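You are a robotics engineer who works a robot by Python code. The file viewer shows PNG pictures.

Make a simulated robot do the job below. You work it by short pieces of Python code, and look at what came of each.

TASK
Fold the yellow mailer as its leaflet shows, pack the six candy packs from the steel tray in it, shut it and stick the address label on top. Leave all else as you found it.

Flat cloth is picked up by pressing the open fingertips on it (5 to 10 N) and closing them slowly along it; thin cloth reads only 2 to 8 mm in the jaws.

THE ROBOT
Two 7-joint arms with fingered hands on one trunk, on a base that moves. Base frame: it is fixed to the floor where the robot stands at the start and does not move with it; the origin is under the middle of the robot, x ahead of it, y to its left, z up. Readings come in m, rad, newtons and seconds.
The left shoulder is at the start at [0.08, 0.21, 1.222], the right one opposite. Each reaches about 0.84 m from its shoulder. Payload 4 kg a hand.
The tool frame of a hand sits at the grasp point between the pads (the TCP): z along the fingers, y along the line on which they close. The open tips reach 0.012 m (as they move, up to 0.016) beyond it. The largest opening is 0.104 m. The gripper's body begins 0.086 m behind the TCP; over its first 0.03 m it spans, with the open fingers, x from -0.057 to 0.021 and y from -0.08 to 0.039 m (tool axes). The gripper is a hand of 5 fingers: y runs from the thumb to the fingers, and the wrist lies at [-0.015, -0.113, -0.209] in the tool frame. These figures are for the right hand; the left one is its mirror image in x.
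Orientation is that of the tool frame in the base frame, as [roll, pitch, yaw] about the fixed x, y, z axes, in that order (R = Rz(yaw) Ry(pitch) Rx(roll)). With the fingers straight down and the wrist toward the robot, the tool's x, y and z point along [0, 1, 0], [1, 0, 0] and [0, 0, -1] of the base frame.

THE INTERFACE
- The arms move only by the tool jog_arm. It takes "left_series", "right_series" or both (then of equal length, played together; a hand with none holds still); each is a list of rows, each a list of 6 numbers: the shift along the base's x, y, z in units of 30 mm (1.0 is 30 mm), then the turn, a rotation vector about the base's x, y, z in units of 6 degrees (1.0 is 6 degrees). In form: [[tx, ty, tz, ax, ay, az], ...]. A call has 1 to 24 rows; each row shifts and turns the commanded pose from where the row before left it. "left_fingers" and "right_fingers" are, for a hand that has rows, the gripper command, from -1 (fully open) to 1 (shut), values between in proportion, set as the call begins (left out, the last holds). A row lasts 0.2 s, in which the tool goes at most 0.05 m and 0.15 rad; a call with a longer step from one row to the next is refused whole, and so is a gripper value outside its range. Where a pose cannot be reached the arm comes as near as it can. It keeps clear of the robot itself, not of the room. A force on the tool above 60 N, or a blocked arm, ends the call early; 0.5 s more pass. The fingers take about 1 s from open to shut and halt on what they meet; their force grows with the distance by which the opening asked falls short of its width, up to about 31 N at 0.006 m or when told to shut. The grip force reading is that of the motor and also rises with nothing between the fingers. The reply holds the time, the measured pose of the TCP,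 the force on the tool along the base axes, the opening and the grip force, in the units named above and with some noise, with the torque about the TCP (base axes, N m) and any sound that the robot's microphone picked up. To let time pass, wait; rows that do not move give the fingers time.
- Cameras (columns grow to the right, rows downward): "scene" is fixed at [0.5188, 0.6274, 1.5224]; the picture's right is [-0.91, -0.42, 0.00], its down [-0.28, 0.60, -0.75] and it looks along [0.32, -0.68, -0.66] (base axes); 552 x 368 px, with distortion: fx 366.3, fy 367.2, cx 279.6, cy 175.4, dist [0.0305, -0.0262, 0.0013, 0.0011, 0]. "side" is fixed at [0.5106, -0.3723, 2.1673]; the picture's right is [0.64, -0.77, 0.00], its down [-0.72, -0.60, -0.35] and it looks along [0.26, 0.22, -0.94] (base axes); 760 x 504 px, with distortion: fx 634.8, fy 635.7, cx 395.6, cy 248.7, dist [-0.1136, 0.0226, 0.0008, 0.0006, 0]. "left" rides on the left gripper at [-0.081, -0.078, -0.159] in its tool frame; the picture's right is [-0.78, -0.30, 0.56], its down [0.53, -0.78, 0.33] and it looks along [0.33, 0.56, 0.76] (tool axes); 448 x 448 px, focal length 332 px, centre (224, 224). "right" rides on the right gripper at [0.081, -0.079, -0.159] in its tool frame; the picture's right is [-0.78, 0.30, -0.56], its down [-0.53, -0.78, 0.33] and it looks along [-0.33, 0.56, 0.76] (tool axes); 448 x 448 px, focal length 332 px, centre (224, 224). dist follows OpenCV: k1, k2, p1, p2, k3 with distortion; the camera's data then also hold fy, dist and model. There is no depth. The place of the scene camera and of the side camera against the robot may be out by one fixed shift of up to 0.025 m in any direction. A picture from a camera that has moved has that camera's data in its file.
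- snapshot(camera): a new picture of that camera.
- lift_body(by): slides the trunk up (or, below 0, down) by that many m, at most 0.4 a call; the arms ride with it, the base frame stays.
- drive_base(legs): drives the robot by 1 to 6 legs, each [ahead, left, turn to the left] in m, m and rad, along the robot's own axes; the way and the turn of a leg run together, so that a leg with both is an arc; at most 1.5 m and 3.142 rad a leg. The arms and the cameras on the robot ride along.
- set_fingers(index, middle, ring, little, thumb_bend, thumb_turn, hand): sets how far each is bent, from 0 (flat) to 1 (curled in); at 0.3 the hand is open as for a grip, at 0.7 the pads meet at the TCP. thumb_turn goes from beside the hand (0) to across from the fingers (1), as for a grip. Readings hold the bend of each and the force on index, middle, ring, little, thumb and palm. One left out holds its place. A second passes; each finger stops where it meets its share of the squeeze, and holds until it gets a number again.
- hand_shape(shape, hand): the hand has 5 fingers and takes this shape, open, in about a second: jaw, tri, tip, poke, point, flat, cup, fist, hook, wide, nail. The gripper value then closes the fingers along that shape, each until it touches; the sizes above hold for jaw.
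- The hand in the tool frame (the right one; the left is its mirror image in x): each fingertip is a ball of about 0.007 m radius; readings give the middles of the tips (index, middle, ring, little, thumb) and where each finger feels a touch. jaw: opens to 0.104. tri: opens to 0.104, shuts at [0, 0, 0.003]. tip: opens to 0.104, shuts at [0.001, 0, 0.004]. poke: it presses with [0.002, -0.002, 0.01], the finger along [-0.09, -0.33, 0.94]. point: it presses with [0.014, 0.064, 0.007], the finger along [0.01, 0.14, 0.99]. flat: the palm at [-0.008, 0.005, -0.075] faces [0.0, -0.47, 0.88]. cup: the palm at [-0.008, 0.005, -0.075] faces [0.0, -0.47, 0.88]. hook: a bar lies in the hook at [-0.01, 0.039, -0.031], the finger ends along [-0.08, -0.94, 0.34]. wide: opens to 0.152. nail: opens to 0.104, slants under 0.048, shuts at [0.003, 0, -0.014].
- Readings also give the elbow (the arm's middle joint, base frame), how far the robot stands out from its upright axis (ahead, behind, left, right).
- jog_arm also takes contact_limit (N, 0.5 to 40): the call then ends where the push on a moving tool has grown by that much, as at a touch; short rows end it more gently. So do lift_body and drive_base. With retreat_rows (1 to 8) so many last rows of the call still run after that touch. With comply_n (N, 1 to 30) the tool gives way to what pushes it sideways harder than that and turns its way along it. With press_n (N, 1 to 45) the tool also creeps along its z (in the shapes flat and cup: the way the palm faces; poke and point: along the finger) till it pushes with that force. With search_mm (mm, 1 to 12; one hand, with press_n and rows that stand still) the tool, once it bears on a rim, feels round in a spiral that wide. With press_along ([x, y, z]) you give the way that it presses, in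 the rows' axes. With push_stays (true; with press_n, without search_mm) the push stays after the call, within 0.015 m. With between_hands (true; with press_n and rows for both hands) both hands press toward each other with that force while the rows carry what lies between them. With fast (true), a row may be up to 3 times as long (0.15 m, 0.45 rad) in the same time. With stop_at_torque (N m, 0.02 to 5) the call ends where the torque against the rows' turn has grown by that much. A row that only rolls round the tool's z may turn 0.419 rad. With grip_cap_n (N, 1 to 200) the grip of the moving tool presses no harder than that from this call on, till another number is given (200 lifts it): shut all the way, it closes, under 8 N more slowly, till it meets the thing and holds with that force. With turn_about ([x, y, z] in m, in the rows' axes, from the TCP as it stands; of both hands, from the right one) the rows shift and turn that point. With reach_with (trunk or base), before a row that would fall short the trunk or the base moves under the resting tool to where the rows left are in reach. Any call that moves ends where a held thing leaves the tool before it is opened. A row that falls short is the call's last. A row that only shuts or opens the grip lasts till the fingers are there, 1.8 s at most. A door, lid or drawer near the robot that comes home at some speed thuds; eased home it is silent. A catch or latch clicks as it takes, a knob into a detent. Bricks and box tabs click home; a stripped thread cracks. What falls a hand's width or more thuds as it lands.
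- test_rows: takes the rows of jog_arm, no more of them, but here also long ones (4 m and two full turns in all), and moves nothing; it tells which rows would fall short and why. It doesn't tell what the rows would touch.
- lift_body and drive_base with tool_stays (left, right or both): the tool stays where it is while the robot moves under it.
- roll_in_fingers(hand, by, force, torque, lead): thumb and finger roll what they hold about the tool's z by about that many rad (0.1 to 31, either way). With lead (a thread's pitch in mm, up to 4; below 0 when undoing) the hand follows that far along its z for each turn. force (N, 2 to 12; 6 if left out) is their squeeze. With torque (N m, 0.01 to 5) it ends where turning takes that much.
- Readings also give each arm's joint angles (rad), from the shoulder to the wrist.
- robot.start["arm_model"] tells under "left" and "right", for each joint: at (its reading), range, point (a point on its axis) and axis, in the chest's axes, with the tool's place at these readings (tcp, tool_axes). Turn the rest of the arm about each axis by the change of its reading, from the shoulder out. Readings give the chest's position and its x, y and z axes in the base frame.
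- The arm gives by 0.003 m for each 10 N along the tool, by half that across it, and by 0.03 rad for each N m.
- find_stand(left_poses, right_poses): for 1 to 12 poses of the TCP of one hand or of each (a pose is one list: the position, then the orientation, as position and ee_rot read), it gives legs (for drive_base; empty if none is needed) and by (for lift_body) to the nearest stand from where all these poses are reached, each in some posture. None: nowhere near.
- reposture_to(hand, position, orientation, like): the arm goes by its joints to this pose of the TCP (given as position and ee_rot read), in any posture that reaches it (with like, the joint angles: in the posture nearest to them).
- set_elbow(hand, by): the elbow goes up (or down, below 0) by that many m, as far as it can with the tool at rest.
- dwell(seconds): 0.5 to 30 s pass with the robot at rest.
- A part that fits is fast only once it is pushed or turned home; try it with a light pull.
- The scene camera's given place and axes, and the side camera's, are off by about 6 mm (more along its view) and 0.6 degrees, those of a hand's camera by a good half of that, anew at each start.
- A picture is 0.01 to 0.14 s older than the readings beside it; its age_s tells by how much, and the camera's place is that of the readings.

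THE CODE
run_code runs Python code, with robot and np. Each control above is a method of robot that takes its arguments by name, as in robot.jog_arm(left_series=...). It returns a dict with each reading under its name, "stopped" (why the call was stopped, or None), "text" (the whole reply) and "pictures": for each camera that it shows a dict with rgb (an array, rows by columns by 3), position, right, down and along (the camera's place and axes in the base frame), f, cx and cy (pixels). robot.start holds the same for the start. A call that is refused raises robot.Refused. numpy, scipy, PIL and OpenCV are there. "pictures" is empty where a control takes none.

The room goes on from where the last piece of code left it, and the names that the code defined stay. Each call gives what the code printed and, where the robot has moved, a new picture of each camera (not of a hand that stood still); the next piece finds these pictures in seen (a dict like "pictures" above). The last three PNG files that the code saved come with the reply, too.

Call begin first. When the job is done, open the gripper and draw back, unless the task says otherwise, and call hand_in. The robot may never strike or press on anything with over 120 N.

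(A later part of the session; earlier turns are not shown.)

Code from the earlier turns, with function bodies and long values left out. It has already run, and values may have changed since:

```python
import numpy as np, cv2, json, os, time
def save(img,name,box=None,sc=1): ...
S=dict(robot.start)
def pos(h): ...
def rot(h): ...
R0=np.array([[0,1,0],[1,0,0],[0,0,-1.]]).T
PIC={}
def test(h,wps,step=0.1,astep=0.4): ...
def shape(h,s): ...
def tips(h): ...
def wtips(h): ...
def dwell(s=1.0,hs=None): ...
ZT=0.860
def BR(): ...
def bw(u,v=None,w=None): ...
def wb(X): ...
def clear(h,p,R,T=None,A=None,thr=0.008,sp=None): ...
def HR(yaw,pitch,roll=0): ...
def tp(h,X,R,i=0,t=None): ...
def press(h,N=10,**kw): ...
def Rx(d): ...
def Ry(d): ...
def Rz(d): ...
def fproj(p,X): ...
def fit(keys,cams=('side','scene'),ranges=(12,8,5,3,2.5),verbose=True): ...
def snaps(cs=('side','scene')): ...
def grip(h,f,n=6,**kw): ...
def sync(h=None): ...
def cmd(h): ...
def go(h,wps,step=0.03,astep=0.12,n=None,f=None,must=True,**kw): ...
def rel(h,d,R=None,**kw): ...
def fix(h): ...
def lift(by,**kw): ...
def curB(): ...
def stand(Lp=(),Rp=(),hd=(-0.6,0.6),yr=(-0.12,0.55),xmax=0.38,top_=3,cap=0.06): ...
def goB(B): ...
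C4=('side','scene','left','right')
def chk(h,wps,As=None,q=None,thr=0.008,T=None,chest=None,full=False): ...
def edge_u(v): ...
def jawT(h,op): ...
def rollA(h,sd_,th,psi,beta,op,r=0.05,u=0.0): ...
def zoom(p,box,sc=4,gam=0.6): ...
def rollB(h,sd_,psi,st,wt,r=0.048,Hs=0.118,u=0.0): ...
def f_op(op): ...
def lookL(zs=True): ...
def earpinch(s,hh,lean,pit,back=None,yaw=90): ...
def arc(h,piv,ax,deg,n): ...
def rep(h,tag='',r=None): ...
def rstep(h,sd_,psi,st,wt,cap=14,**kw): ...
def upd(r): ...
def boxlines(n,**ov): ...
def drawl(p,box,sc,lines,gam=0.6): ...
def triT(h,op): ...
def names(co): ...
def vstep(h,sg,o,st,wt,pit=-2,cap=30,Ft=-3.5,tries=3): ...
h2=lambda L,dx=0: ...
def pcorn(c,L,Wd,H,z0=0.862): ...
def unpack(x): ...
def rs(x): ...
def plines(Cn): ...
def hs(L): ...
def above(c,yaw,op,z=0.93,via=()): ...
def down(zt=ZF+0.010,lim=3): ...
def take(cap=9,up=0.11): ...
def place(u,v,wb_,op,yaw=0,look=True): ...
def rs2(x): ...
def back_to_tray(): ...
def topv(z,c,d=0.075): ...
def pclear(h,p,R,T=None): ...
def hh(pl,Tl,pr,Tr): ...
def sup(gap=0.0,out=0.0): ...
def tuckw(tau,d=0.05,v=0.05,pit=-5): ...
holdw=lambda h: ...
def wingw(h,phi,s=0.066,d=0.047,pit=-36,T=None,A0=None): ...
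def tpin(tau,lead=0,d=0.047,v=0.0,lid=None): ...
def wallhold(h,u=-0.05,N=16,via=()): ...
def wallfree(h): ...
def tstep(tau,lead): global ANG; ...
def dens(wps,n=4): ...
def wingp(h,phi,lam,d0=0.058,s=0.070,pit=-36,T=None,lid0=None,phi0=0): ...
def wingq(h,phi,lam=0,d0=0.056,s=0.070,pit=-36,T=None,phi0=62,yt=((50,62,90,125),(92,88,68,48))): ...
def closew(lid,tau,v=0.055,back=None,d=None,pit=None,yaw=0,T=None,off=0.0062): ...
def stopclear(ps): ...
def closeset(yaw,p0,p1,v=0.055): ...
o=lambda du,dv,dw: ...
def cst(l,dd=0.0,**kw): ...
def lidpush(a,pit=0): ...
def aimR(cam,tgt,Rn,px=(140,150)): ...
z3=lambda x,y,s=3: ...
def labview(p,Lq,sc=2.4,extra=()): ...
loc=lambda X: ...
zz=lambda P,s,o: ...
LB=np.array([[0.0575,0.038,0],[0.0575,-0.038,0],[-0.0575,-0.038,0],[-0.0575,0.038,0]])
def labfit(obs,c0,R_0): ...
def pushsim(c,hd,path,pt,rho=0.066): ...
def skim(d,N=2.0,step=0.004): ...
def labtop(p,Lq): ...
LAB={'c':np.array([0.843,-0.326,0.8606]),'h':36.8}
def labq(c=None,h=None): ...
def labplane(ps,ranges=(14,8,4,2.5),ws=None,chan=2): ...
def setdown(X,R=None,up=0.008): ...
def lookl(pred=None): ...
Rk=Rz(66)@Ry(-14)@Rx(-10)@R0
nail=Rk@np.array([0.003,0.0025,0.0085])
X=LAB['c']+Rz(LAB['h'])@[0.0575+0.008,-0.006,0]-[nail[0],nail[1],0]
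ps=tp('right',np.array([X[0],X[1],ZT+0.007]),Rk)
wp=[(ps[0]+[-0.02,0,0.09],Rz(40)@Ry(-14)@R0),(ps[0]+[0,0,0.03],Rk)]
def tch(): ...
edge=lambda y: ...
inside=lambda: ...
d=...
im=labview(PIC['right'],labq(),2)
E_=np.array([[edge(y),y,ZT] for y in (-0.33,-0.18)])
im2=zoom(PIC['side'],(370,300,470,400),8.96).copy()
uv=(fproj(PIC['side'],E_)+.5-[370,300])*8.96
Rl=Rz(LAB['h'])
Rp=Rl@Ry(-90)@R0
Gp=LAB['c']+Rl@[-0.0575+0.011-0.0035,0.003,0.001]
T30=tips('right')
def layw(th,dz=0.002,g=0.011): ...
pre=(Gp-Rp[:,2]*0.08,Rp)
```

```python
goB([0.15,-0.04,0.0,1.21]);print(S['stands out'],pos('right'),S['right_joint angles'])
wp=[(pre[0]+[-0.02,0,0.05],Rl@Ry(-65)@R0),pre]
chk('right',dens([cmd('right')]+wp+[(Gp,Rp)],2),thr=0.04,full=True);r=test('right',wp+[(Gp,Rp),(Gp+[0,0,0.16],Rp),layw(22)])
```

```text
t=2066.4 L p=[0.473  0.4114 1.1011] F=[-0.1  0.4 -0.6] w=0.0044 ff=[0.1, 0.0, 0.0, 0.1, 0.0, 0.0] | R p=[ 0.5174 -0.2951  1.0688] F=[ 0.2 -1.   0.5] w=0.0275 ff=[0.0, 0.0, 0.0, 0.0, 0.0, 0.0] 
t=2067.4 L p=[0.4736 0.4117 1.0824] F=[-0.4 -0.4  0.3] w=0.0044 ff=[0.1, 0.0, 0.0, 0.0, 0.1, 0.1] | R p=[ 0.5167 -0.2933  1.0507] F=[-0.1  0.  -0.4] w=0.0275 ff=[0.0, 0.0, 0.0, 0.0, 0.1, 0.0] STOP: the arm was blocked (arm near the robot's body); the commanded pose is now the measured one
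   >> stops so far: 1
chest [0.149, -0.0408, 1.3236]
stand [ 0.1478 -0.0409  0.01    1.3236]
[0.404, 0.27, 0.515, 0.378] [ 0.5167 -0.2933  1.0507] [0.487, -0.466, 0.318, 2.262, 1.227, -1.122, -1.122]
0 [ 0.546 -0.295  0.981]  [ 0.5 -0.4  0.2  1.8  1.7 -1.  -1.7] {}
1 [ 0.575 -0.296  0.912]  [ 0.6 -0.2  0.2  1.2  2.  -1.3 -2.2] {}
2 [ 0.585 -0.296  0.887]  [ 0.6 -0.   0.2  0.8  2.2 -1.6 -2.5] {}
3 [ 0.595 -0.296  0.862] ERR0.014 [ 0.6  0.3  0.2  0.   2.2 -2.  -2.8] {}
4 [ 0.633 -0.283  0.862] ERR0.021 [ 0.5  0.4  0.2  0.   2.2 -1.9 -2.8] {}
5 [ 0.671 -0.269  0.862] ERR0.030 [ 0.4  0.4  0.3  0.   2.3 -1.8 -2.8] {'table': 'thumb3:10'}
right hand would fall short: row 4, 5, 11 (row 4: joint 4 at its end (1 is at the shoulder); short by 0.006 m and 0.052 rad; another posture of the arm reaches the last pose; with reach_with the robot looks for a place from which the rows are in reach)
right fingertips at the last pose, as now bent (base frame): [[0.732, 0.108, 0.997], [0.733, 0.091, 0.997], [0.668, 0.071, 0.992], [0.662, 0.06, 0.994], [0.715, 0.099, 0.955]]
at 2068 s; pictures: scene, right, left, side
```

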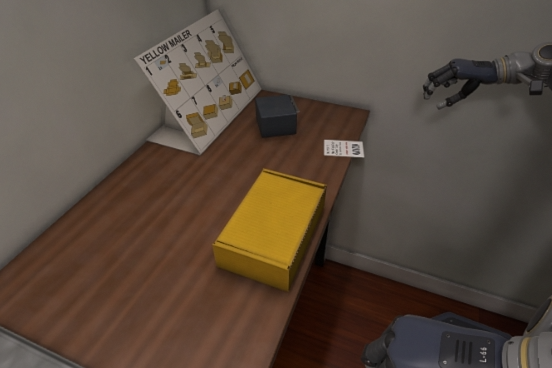

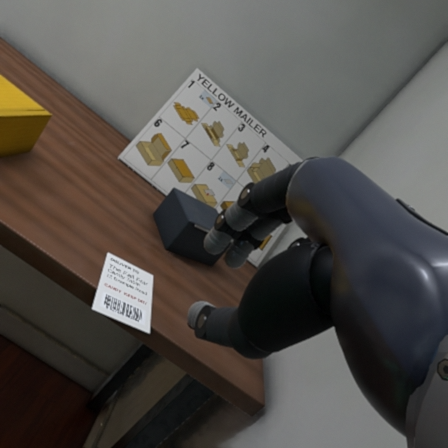

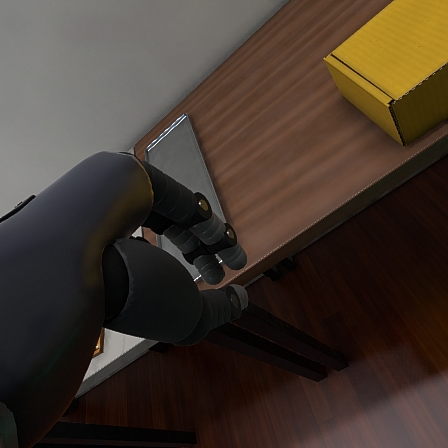

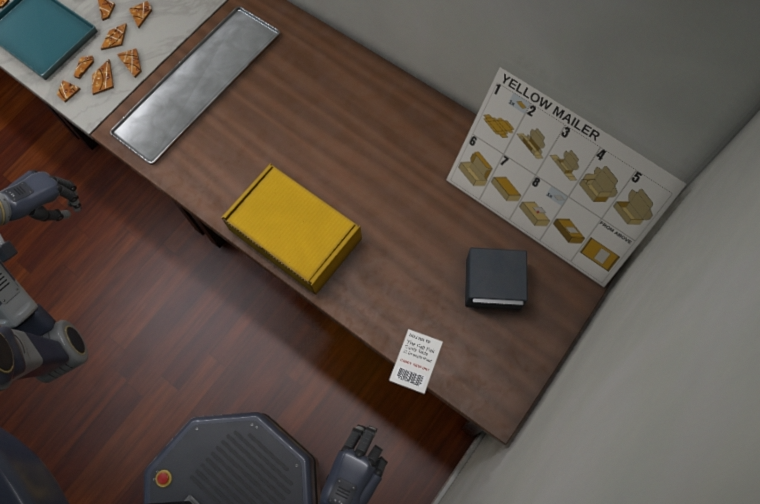

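```python
print(S['right_elbow'],S['left_elbow']);sync()
go('right',(np.array([0.575,-0.30,1.07]),Rl@Ry(-50)@R0),quiet=True);print(S['right_elbow'],S['right_joint angles'])
lift(1.19-curB()[3]);print(curB(),pos('right'),S['right_elbow'],S['stands out'])
chk('right',dens([cmd('right'),pre,(Gp,Rp)],2),thr=0.04,full=True);r=test('right',[pre,(Gp,Rp),(Gp+[0,0,0.16],Rp),layw(22)])
```

```text
[0.0983, -0.1754, 1.0639] [0.2672, 0.2425, 1.0377]
[0.1434, -0.2012, 1.0418] [0.473, -0.283, 0.29, 2.032, 1.496, -1.091, -1.333]
t=2071.8 L p=[0.4731 0.4119 0.9477] F=[-0.2  0.5 -0.3] w=0.0044 ff=[0.0, 0.0, 0.0, 0.0, 0.1, 0.1] | R p=[ 0.5765 -0.2989  0.9365] F=[-0.4  0.4  0.2] w=0.0275 ff=[0.0, 0.0, 0.0, 0.1, 0.1, 0.0] 
   >> stops so far: 1
chest [0.1506, -0.0414, 1.1892]
[ 0.1478 -0.0409  0.01    1.1892] [ 0.5765 -0.2989  0.9365] [0.1427, -0.2004, 0.907] [0.459, 0.27, 0.515, 0.404]
0 [ 0.586 -0.298  0.899]  [ 0.5 -0.3  0.2  1.6  2.1 -1.2 -1.9] {}
1 [ 0.595 -0.296  0.862]  [ 0.6 -0.1  0.1  1.1  2.4 -1.5 -2.4] {}
2 [ 0.633 -0.283  0.862]  [ 0.5 -0.   0.   1.   2.5 -1.4 -2.4] {}
3 [ 0.671 -0.269  0.862]  [ 0.5  0.1 -0.1  0.9  2.6 -1.4 -2.5] {'table': 'thumb3:10'}
right hand would fall short: row 9 (row 9: joint 2, 7 at its end (1 is at the shoulder); short by 0.05 m and 0.07 rad; another posture of the arm reaches the last pose; with reach_with the robot looks for a place from which the rows are in reach)
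right fingertips at the last pose, as now bent (base frame): [[0.731, 0.11, 0.996], [0.732, 0.093, 0.996], [0.667, 0.072, 0.992], [0.662, 0.061, 0.993], [0.714, 0.1, 0.955]]
at 2072 s; pictures: scene, right, left, side
```

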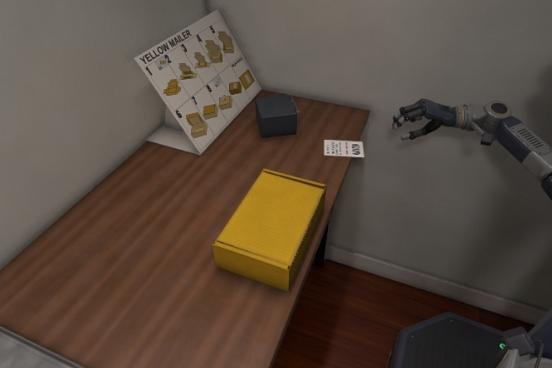

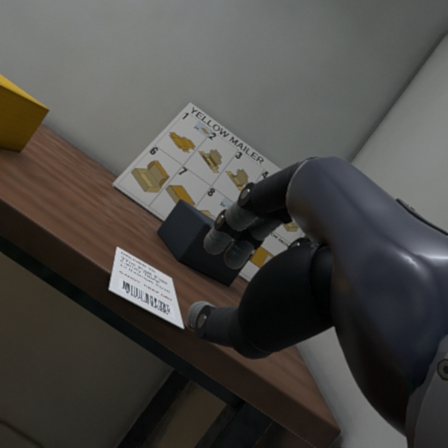

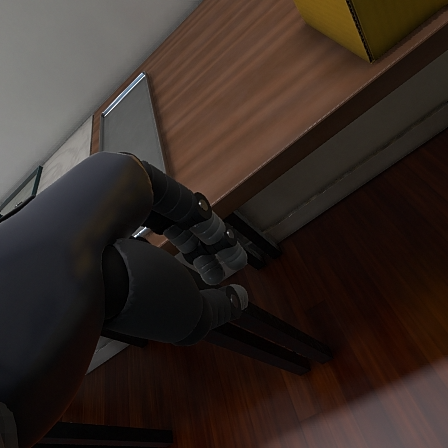

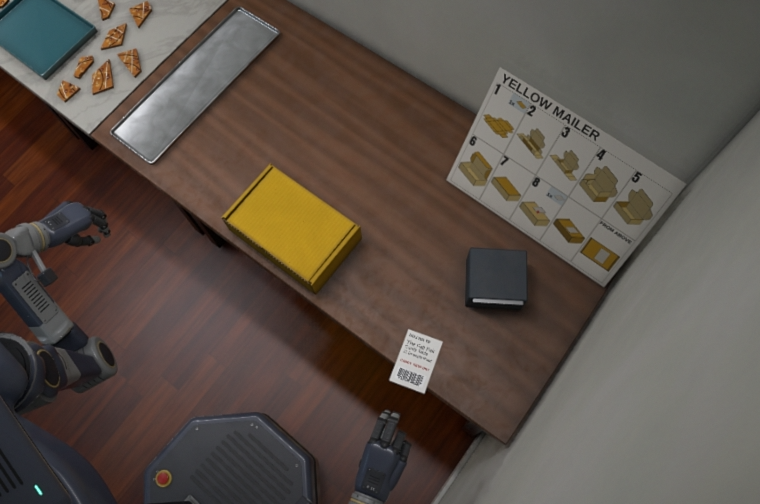

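```python
snaps(('right','side'));labplane([PIC['right'],PIC['side']],ranges=(5,3,2.5),ws=[0.5,1])
Rl=Rz(LAB['h']);Rp=Rl@Ry(-90)@R0;Gp=LAB['c']+Rl@[-0.0575+0.0115-0.0035,0.003,0.001];pre=(Gp-Rp[:,2]*0.08,Rp);print(Gp)
go('right',[pre,(Gp-Rp[:,2]*0.035,Rp)],step=0.015,quiet=True,f=f_op(0.034));dwell(0.6);fix('right');dwell(0.5)
snaps(('right','side','scene'));print([np.round(Rl.T@(t-LAB['c']),4) for t in wtips('right')[[0,1,4]]],S['right_joint angles'])
save(hs([labview(PIC['right'],labq(),2),zoom(PIC['scene'],(310,100,410,200),8.96)]),'l1.png')
```

```text
label [ 0.7186 -0.2556  0.8606] 19.7 n [44, 44, 44, 44] med 0.36 tip in label [-0.1316  0.0133  0.0896]
[ 0.671  -0.2695  0.8616]
[array([-0.0796,  0.0088,  0.0267]), array([-0.0799, -0.0068,  0.0263]), array([-0.0806,  0.0007, -0.0232])] [0.503, -0.005, -0.002, 1.023, 2.498, -1.433, -2.447]
at 2076 s; pictures: scene, right, side, l1.png
```

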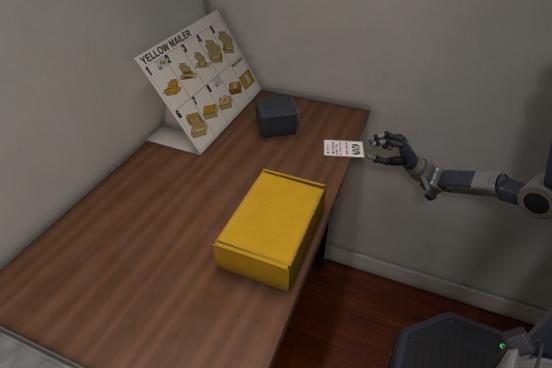

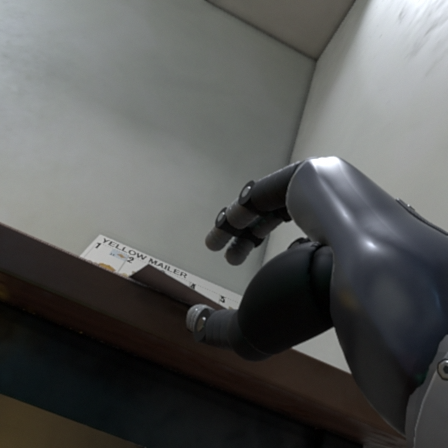

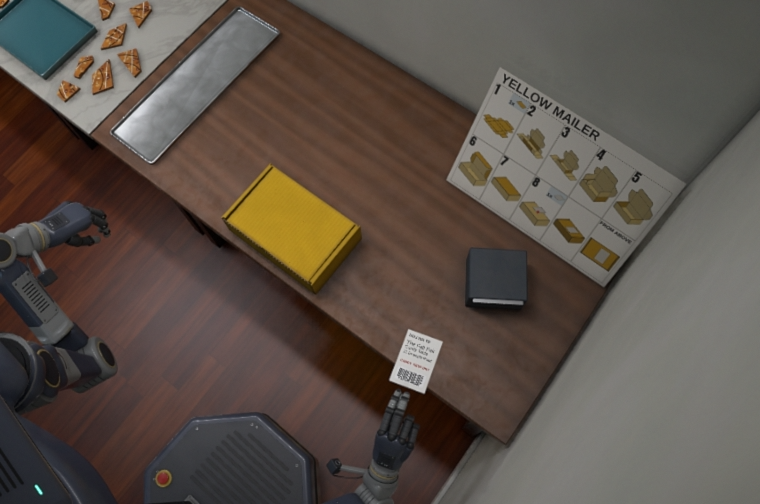

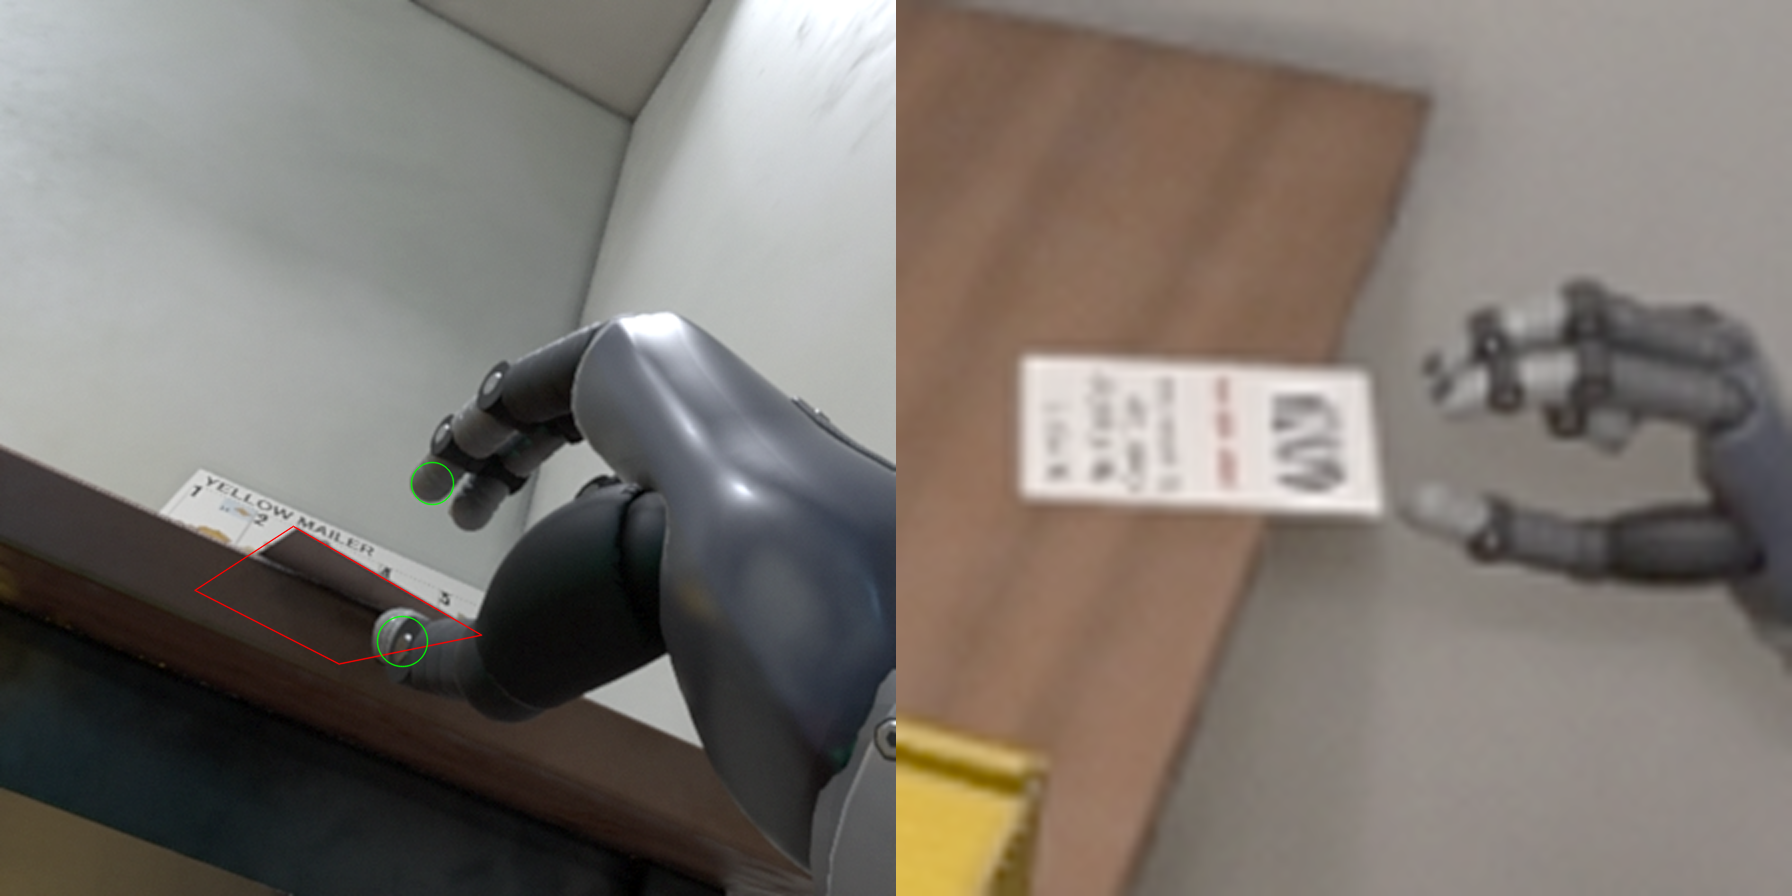

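```python
r=go('right',(Gp,Rp),step=0.004,contact_limit=2.5,quiet=True);print(r['bad']);fix('right')
grip('right',f_op(0.009),n=7,quiet=True,grip_cap_n=10);dwell(0.5)
rel_=lambda:[np.round(Rl.T@(t-LAB['c']),4) for t in wtips('right')[[0,1,4]]]
print(rel_(),S['right_finger forces']);m=np.mean([(np.mean([x[2] for x in rel_()[:2]])+rel_()[2][2])/2 for _ in range(1)]);print('mid z',m)
snaps(('right','scene'));im1=labview(PIC['right'],labq(),2)
t=rel_()
if -0.0005<m<0.003 and all(-0.050<x[0]<-0.040 for x in t):
    r=grip('right',1,n=6,quiet=True,grip_cap_n=10);rep('right','pinch',r);print(rel_(),S['right_grasp_force'],S.get('right_touch'))
    snaps(('right','scene'))
save(hs([im1,labview(PIC['right'],labq(),2),zoom(PIC['scene'],(310,100,410,200),8.96)]),'l1.png')
```

```text
False
[array([-0.0449,  0.0115,  0.0128]), array([-0.0441, -0.0045,  0.0116]), array([-0.0458,  0.0036, -0.0117])] [0.0, 0.0, 0.0, 0.0, 0.0, 0.0]
mid z 0.00024999999999999935
pinch op 0.000 F [-0.1 -0.5  0.4] Fo [-0.5  0.   0.1] [4.5, 4.4, 0.0, 0.0, 9.0, 0.0] mid [-0.3933  0.0066] th [-0.3864 -0.0043]
[array([-0.0441,  0.0122,  0.0061]), array([-0.0448, -0.0043,  0.006 ]), array([-0.0461,  0.0033, -0.0049])] 9.5 [[0.008, 0.0009, 0.0038], [-0.0081, 0.0004, 0.0045], None, None, [-0.0002, -0.0006, 0.0018]]
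at 2085 s; pictures: scene, right, side
```

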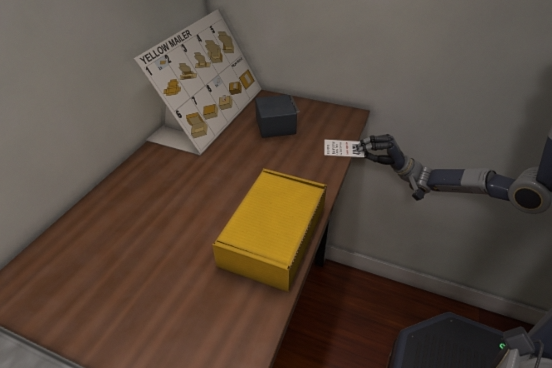

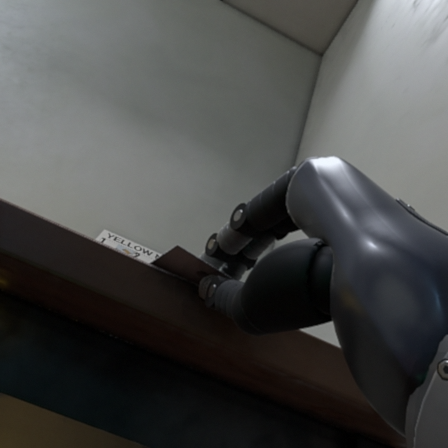

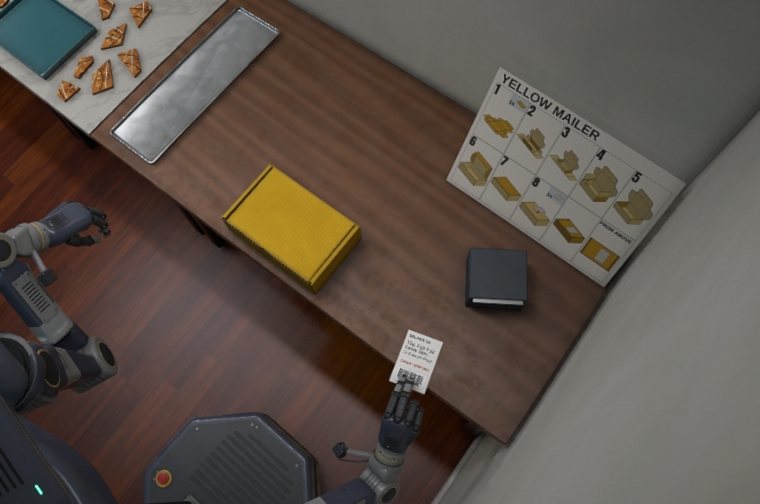

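```python
rel('right',(0,0,0.02),step=0.003,quiet=True);rep('right','lifted');snaps(('right','scene'));im1=zoom(PIC['right'],(60,160,300,400),3)
go('right',[(Gp+[0,0,0.08],Rl@Ry(-82)@R0),(Gp+[0.03,0.02,0.135],Rz(12)@Ry(-72)@R0)],step=0.01,astep=0.04,quiet=True);rep('right','up');print(tips('right')[[0,1,4]],S['right_joint angles'])
snaps(('right','scene','side'));LH=dict(PIC)
save(hs([im1,zoom(PIC['right'],(60,160,300,400),3)]),'h1.png');save(hs([zoom(PIC['scene'],(290,50,410,150),8),zoom(PIC['side'],(370,290,490,390),8)]),'h2.png')
```

```text
lifted op 0.000 F [-0.   0.  -0.3] Fo [ 0.1  0.2 -0.2] [4.5, 4.3, 0.0, 0.1, 8.9, 0.0] mid [-0.3946  0.027 ] th [-0.3877  0.0161]
up op 0.000 F [ 0.1  0.3 -0.1] Fo [-0.3 -0.1 -0.6] [4.3, 4.4, 0.0, 0.0, 8.9, 0.1] mid [-0.3788  0.1397] th [-0.3707  0.1295]
[[ 0.0083  0.0047  0.0042]
 [-0.009   0.0052  0.0026]
 [-0.0004 -0.0056  0.0025]] [0.353, -0.077, -0.089, 1.785, 2.018, -0.49, -1.911]
at 2091 s; pictures: scene, right, side, h1.png, h2.png
```

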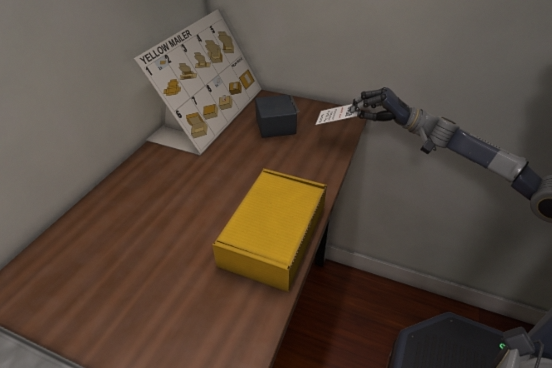

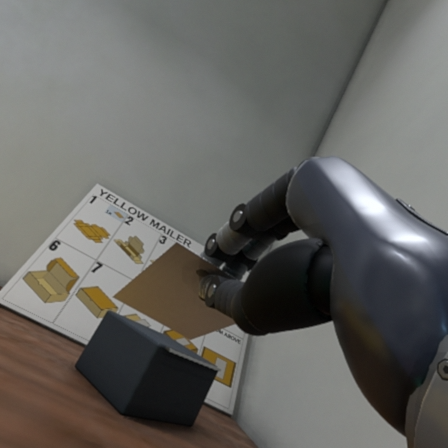

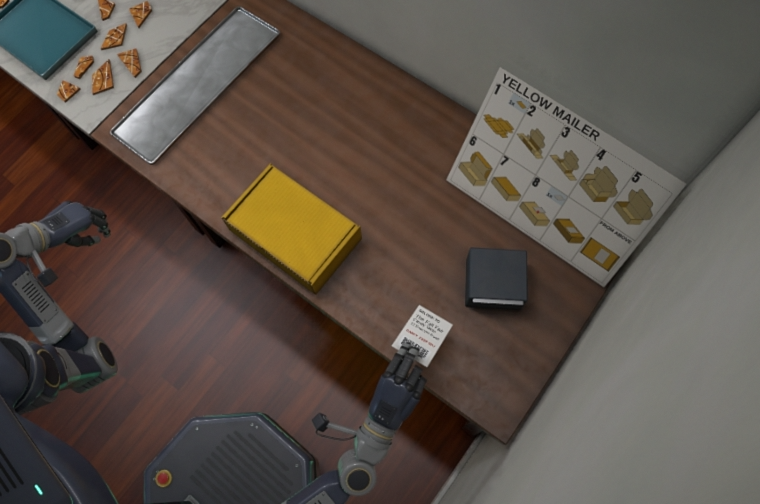

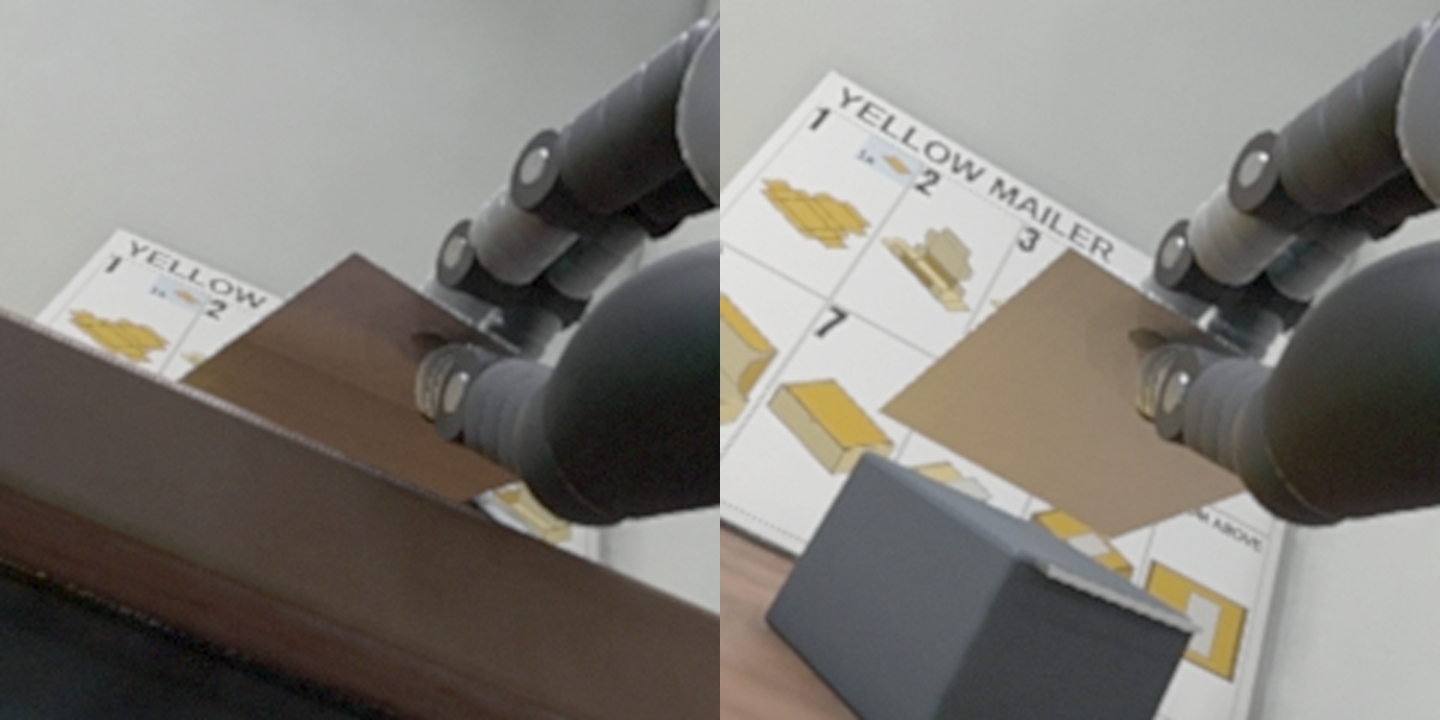

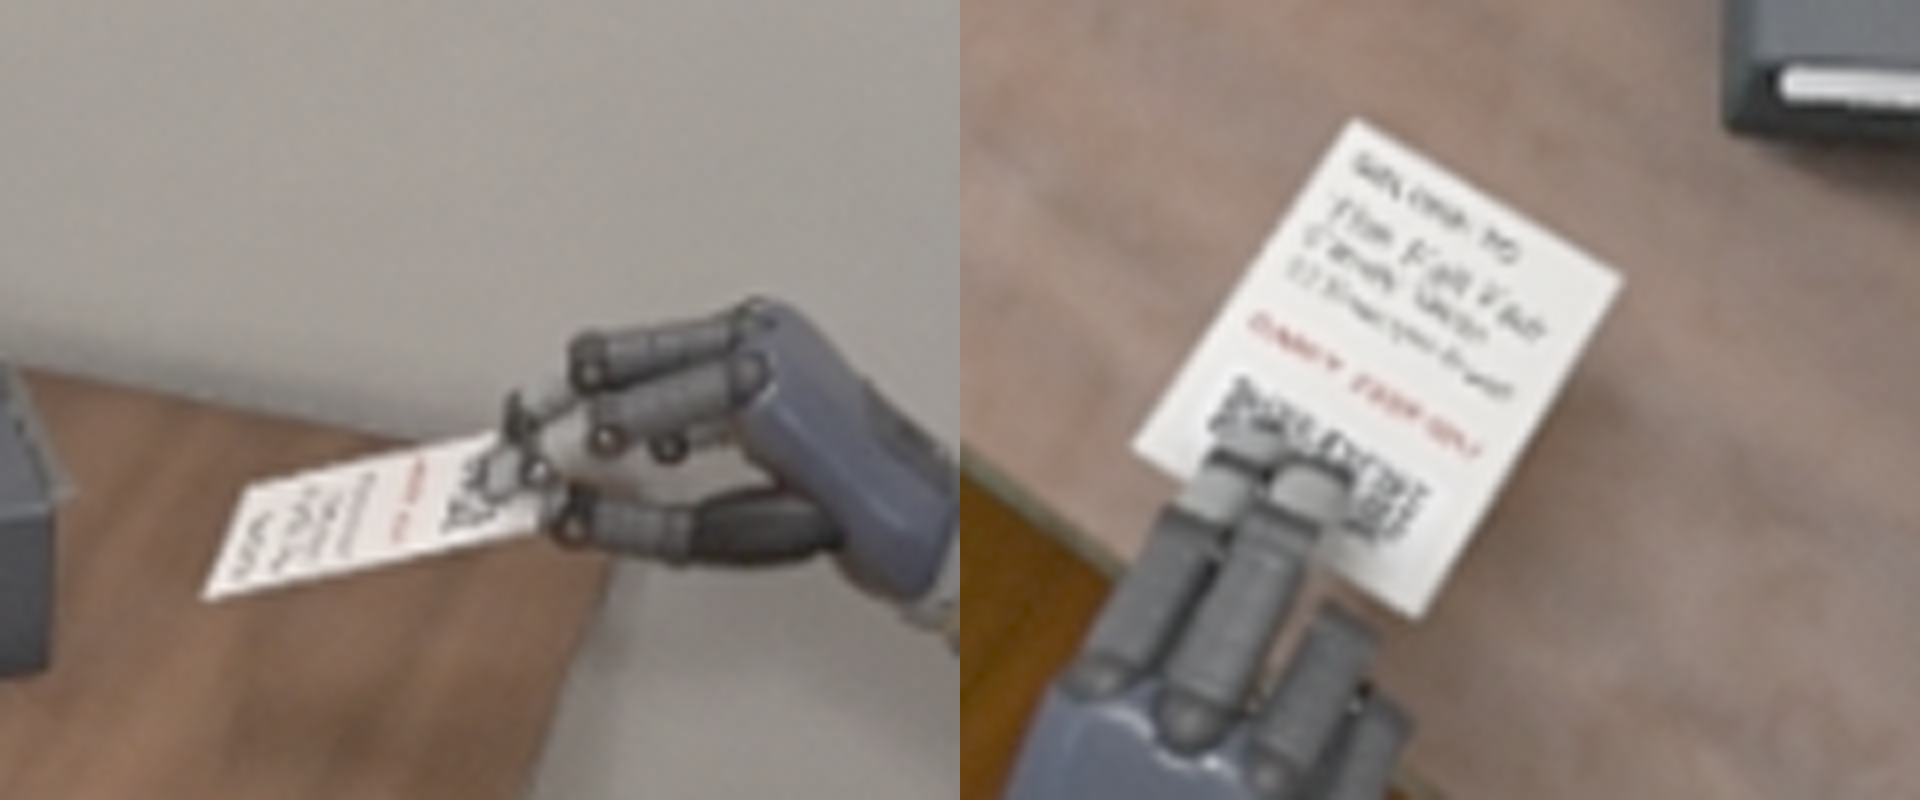

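```python
nan=(np.nan,np.nan)
obs=[(LH['right'],zz([(160,411),(388,539),nan,(352,247)],3,(60,160)),1),(LH['side'],zz([(394,115),(667,277),(460,622),(169,446)],8,(370,290)),0.2),(LH['scene'],zz([(201,602),(246,490),nan,nan],8,(290,50)),0.2)]
Rh=rot('right');Lc,LR=labfit(obs,pos('right')+Rh[:,2]*0.05,np.c_[Rh[:,2],Rh[:,0],Rh[:,1]])
LT=(Rh.T@(Lc-pos('right')),Rh.T@LR);print(LT[0],np.round(LT[1],3))
rel('right',(0,0,0.025),step=0.01,quiet=True)
goB([0.16,0.22,0.0,1.19]);rep('right','driven')
def layp(th,dz,uf=0.0575,v=-0.0225):
    RL=BR()@Ry(th);c=bw(uf,v,0.0755+dz)-RL[:,0]*0.0575;R=RL@LT[1].T;return (c-R@LT[0],R)
for th in (20,22,25): print(th,np.round(wb(layp(th,0.001)[0]),3),clear('right',*layp(th,0.001),thr=0.03),clear('right',*layp(th,0.001),T=triT('right',0.014),thr=0.03).get('lid'))
test('right',[layp(23,0.04),layp(23,0),(layp(23,0)[0]+[-0.08,0,0],layp(23,0)[1])]);
snaps(C4);fit(['x','y','yaw','front','back','lid'],('side','scene'),ranges=(4,3,2.5))
```

```text
res mm [-0.8 -0.3  0.4  0.3 -0.1  0.   0.4  0.1  0.2 -0.   0.3 -0.   0.6  0.1  0.3 -0.9  0.2 -0.6]
[-0.0063 -0.002   0.0479] [[-0.038  0.998 -0.047]
 [-0.081  0.044  0.996]
 [ 0.996  0.042  0.08 ]]
t=2094.2 L p=[0.4865 0.6746 0.9473] F=[0.1 0.3 0. ] w=0.0044 ff=[0.0, 0.0, 0.0, 0.0, 0.1, 0.0] | R p=[0.7136 0.0126 1.0219] F=[-0.8  0.3  0. ] w=0.0000 ff=[5.0, 4.6, 0.0, 0.0, 9.6, 0.0] 
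   >> stops so far: 1
stand [0.1647 0.2206 0.007  1.1902]
driven op 0.000 F [ 0.2  0.1 -0. ] Fo [0.1 0.1 0.2] [5.1, 4.7, 0.0, 0.1, 9.8, 0.0] mid [-0.1174  0.164 ] th [-0.1088  0.154 ]
20 [-0.042 -0.018  0.111] {'front': ('thumb2', 7), 'lid': ('thumb2', 10), 'tuck': ('thumb2', 10)} ('thumb2', 3)
22 [-0.041 -0.018  0.114] {'front': ('thumb2', 12), 'lid': ('thumb2', 14), 'tuck': ('thumb2', 15)} ('thumb2', 8)
25 [-0.039 -0.018  0.119] {'front': ('thumb2', 19), 'lid': ('thumb2', 21), 'tuck': ('thumb2', 22)} ('thumb2', 14)
every row is in reach
right fingertips at the last pose, as now bent (base frame): [[0.646, 0.112, 0.979], [0.649, 0.096, 0.98], [0.582, 0.072, 0.993], [0.578, 0.059, 0.994], [0.643, 0.104, 0.969]]
fit {'x': '760.7±0.2', 'y': '125.2±0.1', 'yaw': '3.8±0.1', 'front': '88.5±0.2', 'back': '91.0±0.3', 'lid': '91.0±0.5'} n [205, 291] med 0.99
at 2095 s; pictures: scene, right, left, side
```

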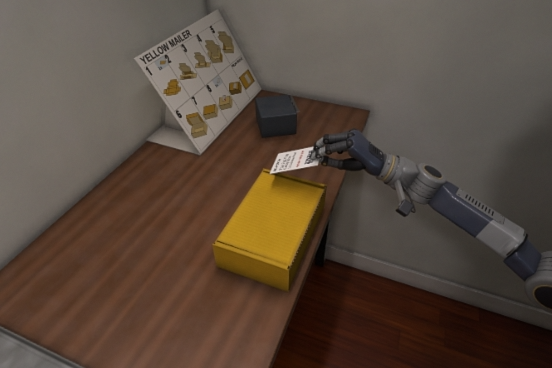

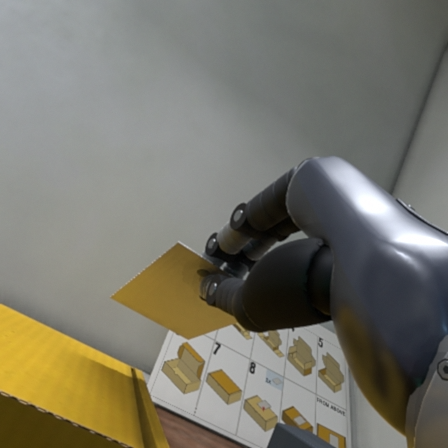

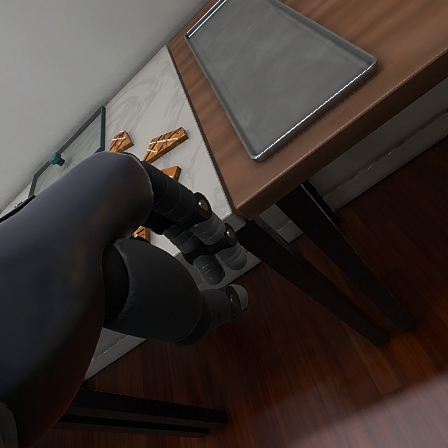

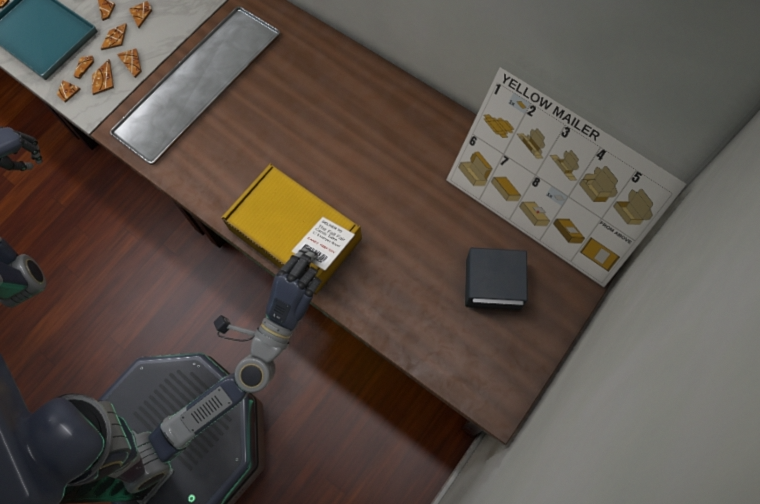

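```python
go('right',[layp(23,0.04,uf=0.056),layp(23,0.012,uf=0.056)],step=0.012,astep=0.04,quiet=True);dwell(0.5);fix('right');dwell(0.5)
snaps(('right','scene','side'))
Rh=rot('right');Q=pos('right')+(LT[0]+LB@LT[1].T)@Rh.T;print(np.round(wb(Q),4))
TQ=np.array([bw(x[0]-0.001,x[1]-0.0225,0.075) for x in LB])
def ov(p,box,sc,polys):
    im=zoom(p,box,sc,gam=0.75).copy()
    for Q_,c in polys: cv2.polylines(im,[np.round(((fproj(p,Q_)+.5-box[:2])*sc-.5)*8).astype(np.int32)],True,c,1,cv2.LINE_AA,3)
    return im
pl=[(Q,(255,0,0)),(TQ,(0,90,255))]
save(hs([ov(PIC['right'],(40,200,280,440),3,pl),ov(PIC['scene'],(210,150,350,270),6,pl),ov(PIC['side'],(220,160,370,304),5,pl)]),'h3.png')
```

```text
[[ 0.0568  0.0141  0.0872]
 [ 0.0565 -0.0619  0.0868]
 [-0.0493 -0.0616  0.1321]
 [-0.0489  0.0144  0.1325]]
at 2101 s; pictures: scene, right, side
```

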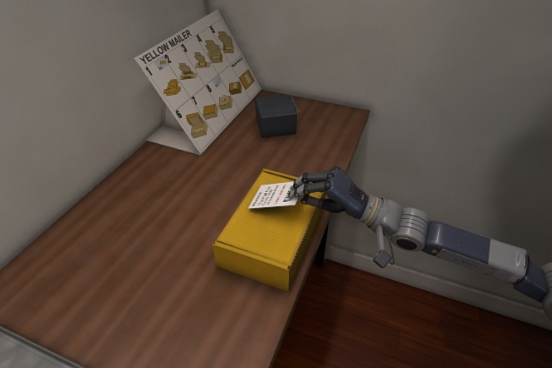

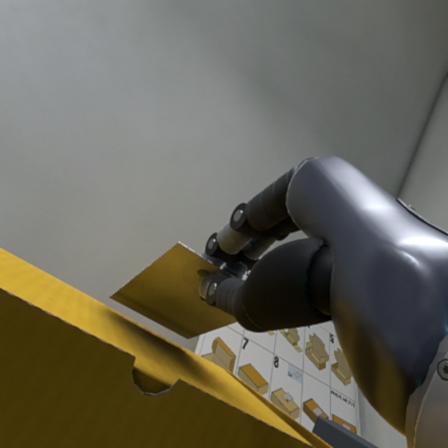

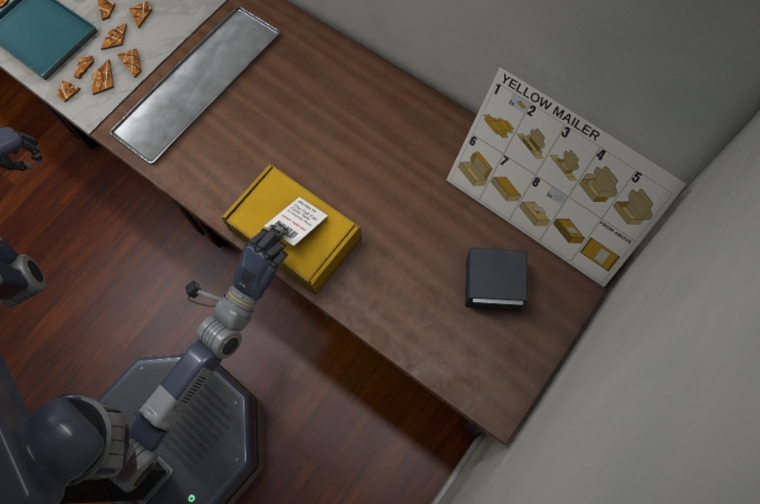

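```python
save(hs([ov(PIC['right'],(60,210,260,410),3,pl),ov(PIC['scene'],(220,160,340,260),6,pl),ov(PIC['side'],(230,170,360,290),5,pl)]),'h3.png')
```

```text
at 2101 s; pictures: h3.png
```

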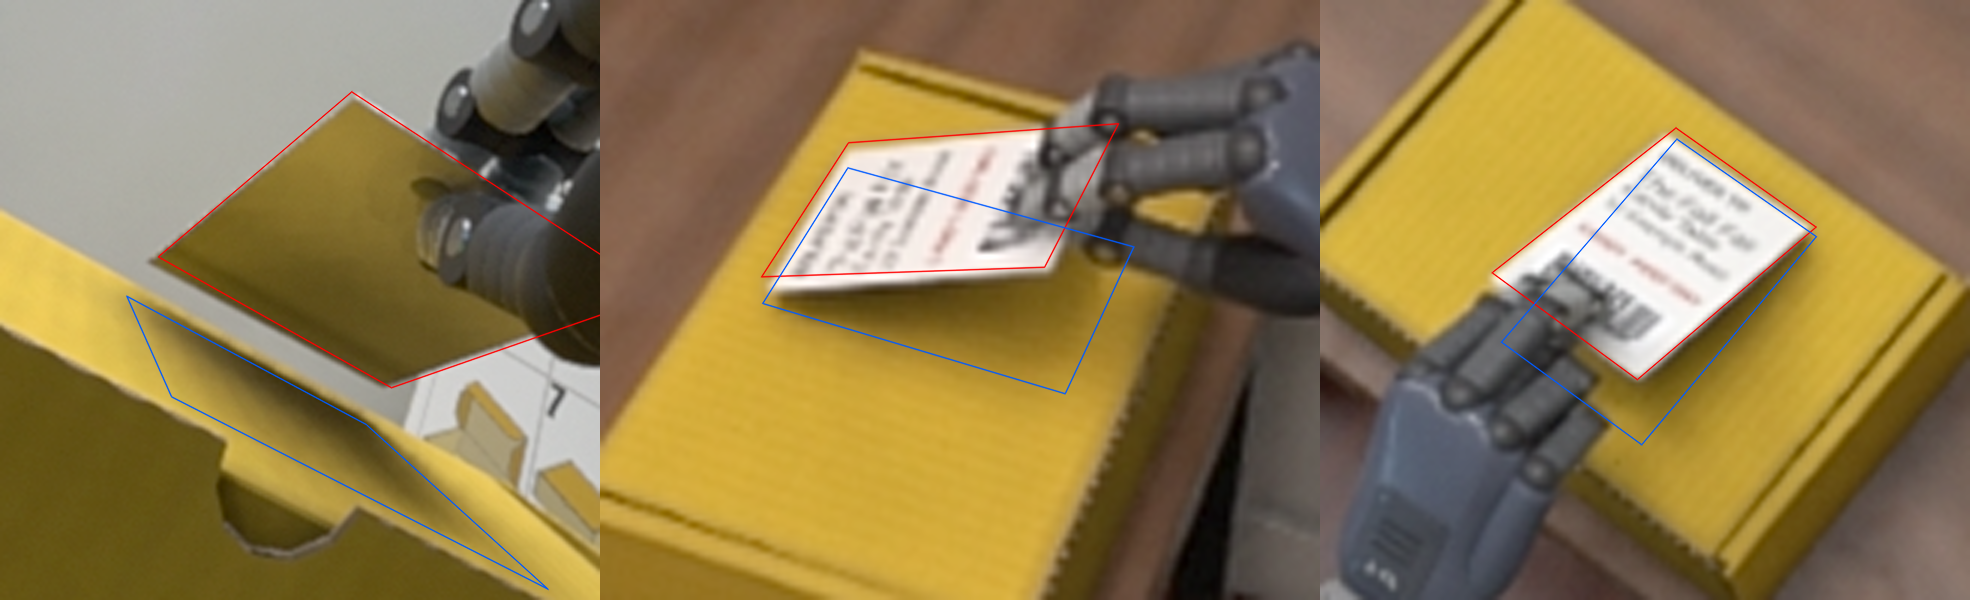

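```python
rel('right',(0,0,-0.008),step=0.001,quiet=True);rep('right','low');snaps(('right',));im1=ov(PIC['right'],(60,210,260,410),4,[(TQ,(0,90,255))])
r=grip('right',f_op(0.011),n=6,quiet=True);rep('right','open',r);snaps(('right','scene','side'))
save(hs([im1,ov(PIC['right'],(60,210,260,410),4,[(TQ,(0,90,255))])]),'h1.png')
save(hs([ov(PIC['scene'],(220,160,340,260),7,pl[1:]),ov(PIC['side'],(230,170,360,290),6,pl[1:])]),'h2.png')
```

```text
low op 0.000 F [0.2 0.2 0.4] Fo [ 0.1 -0.   0. ] [4.1, 4.7, 0.0, 0.1, 9.0, 0.0] mid [-0.0262  0.1207] th [-0.017   0.1108]
open op 0.011 F [ 0.2  0.  -0.3] Fo [ 0.2 -0.2 -0.4] [0.0, 0.1, 0.0, 0.0, 0.1, 0.0] mid [-0.0246  0.1278] th [-0.0171  0.1037]
at 2106 s; pictures: scene, right, side, h1.png, h2.png
```

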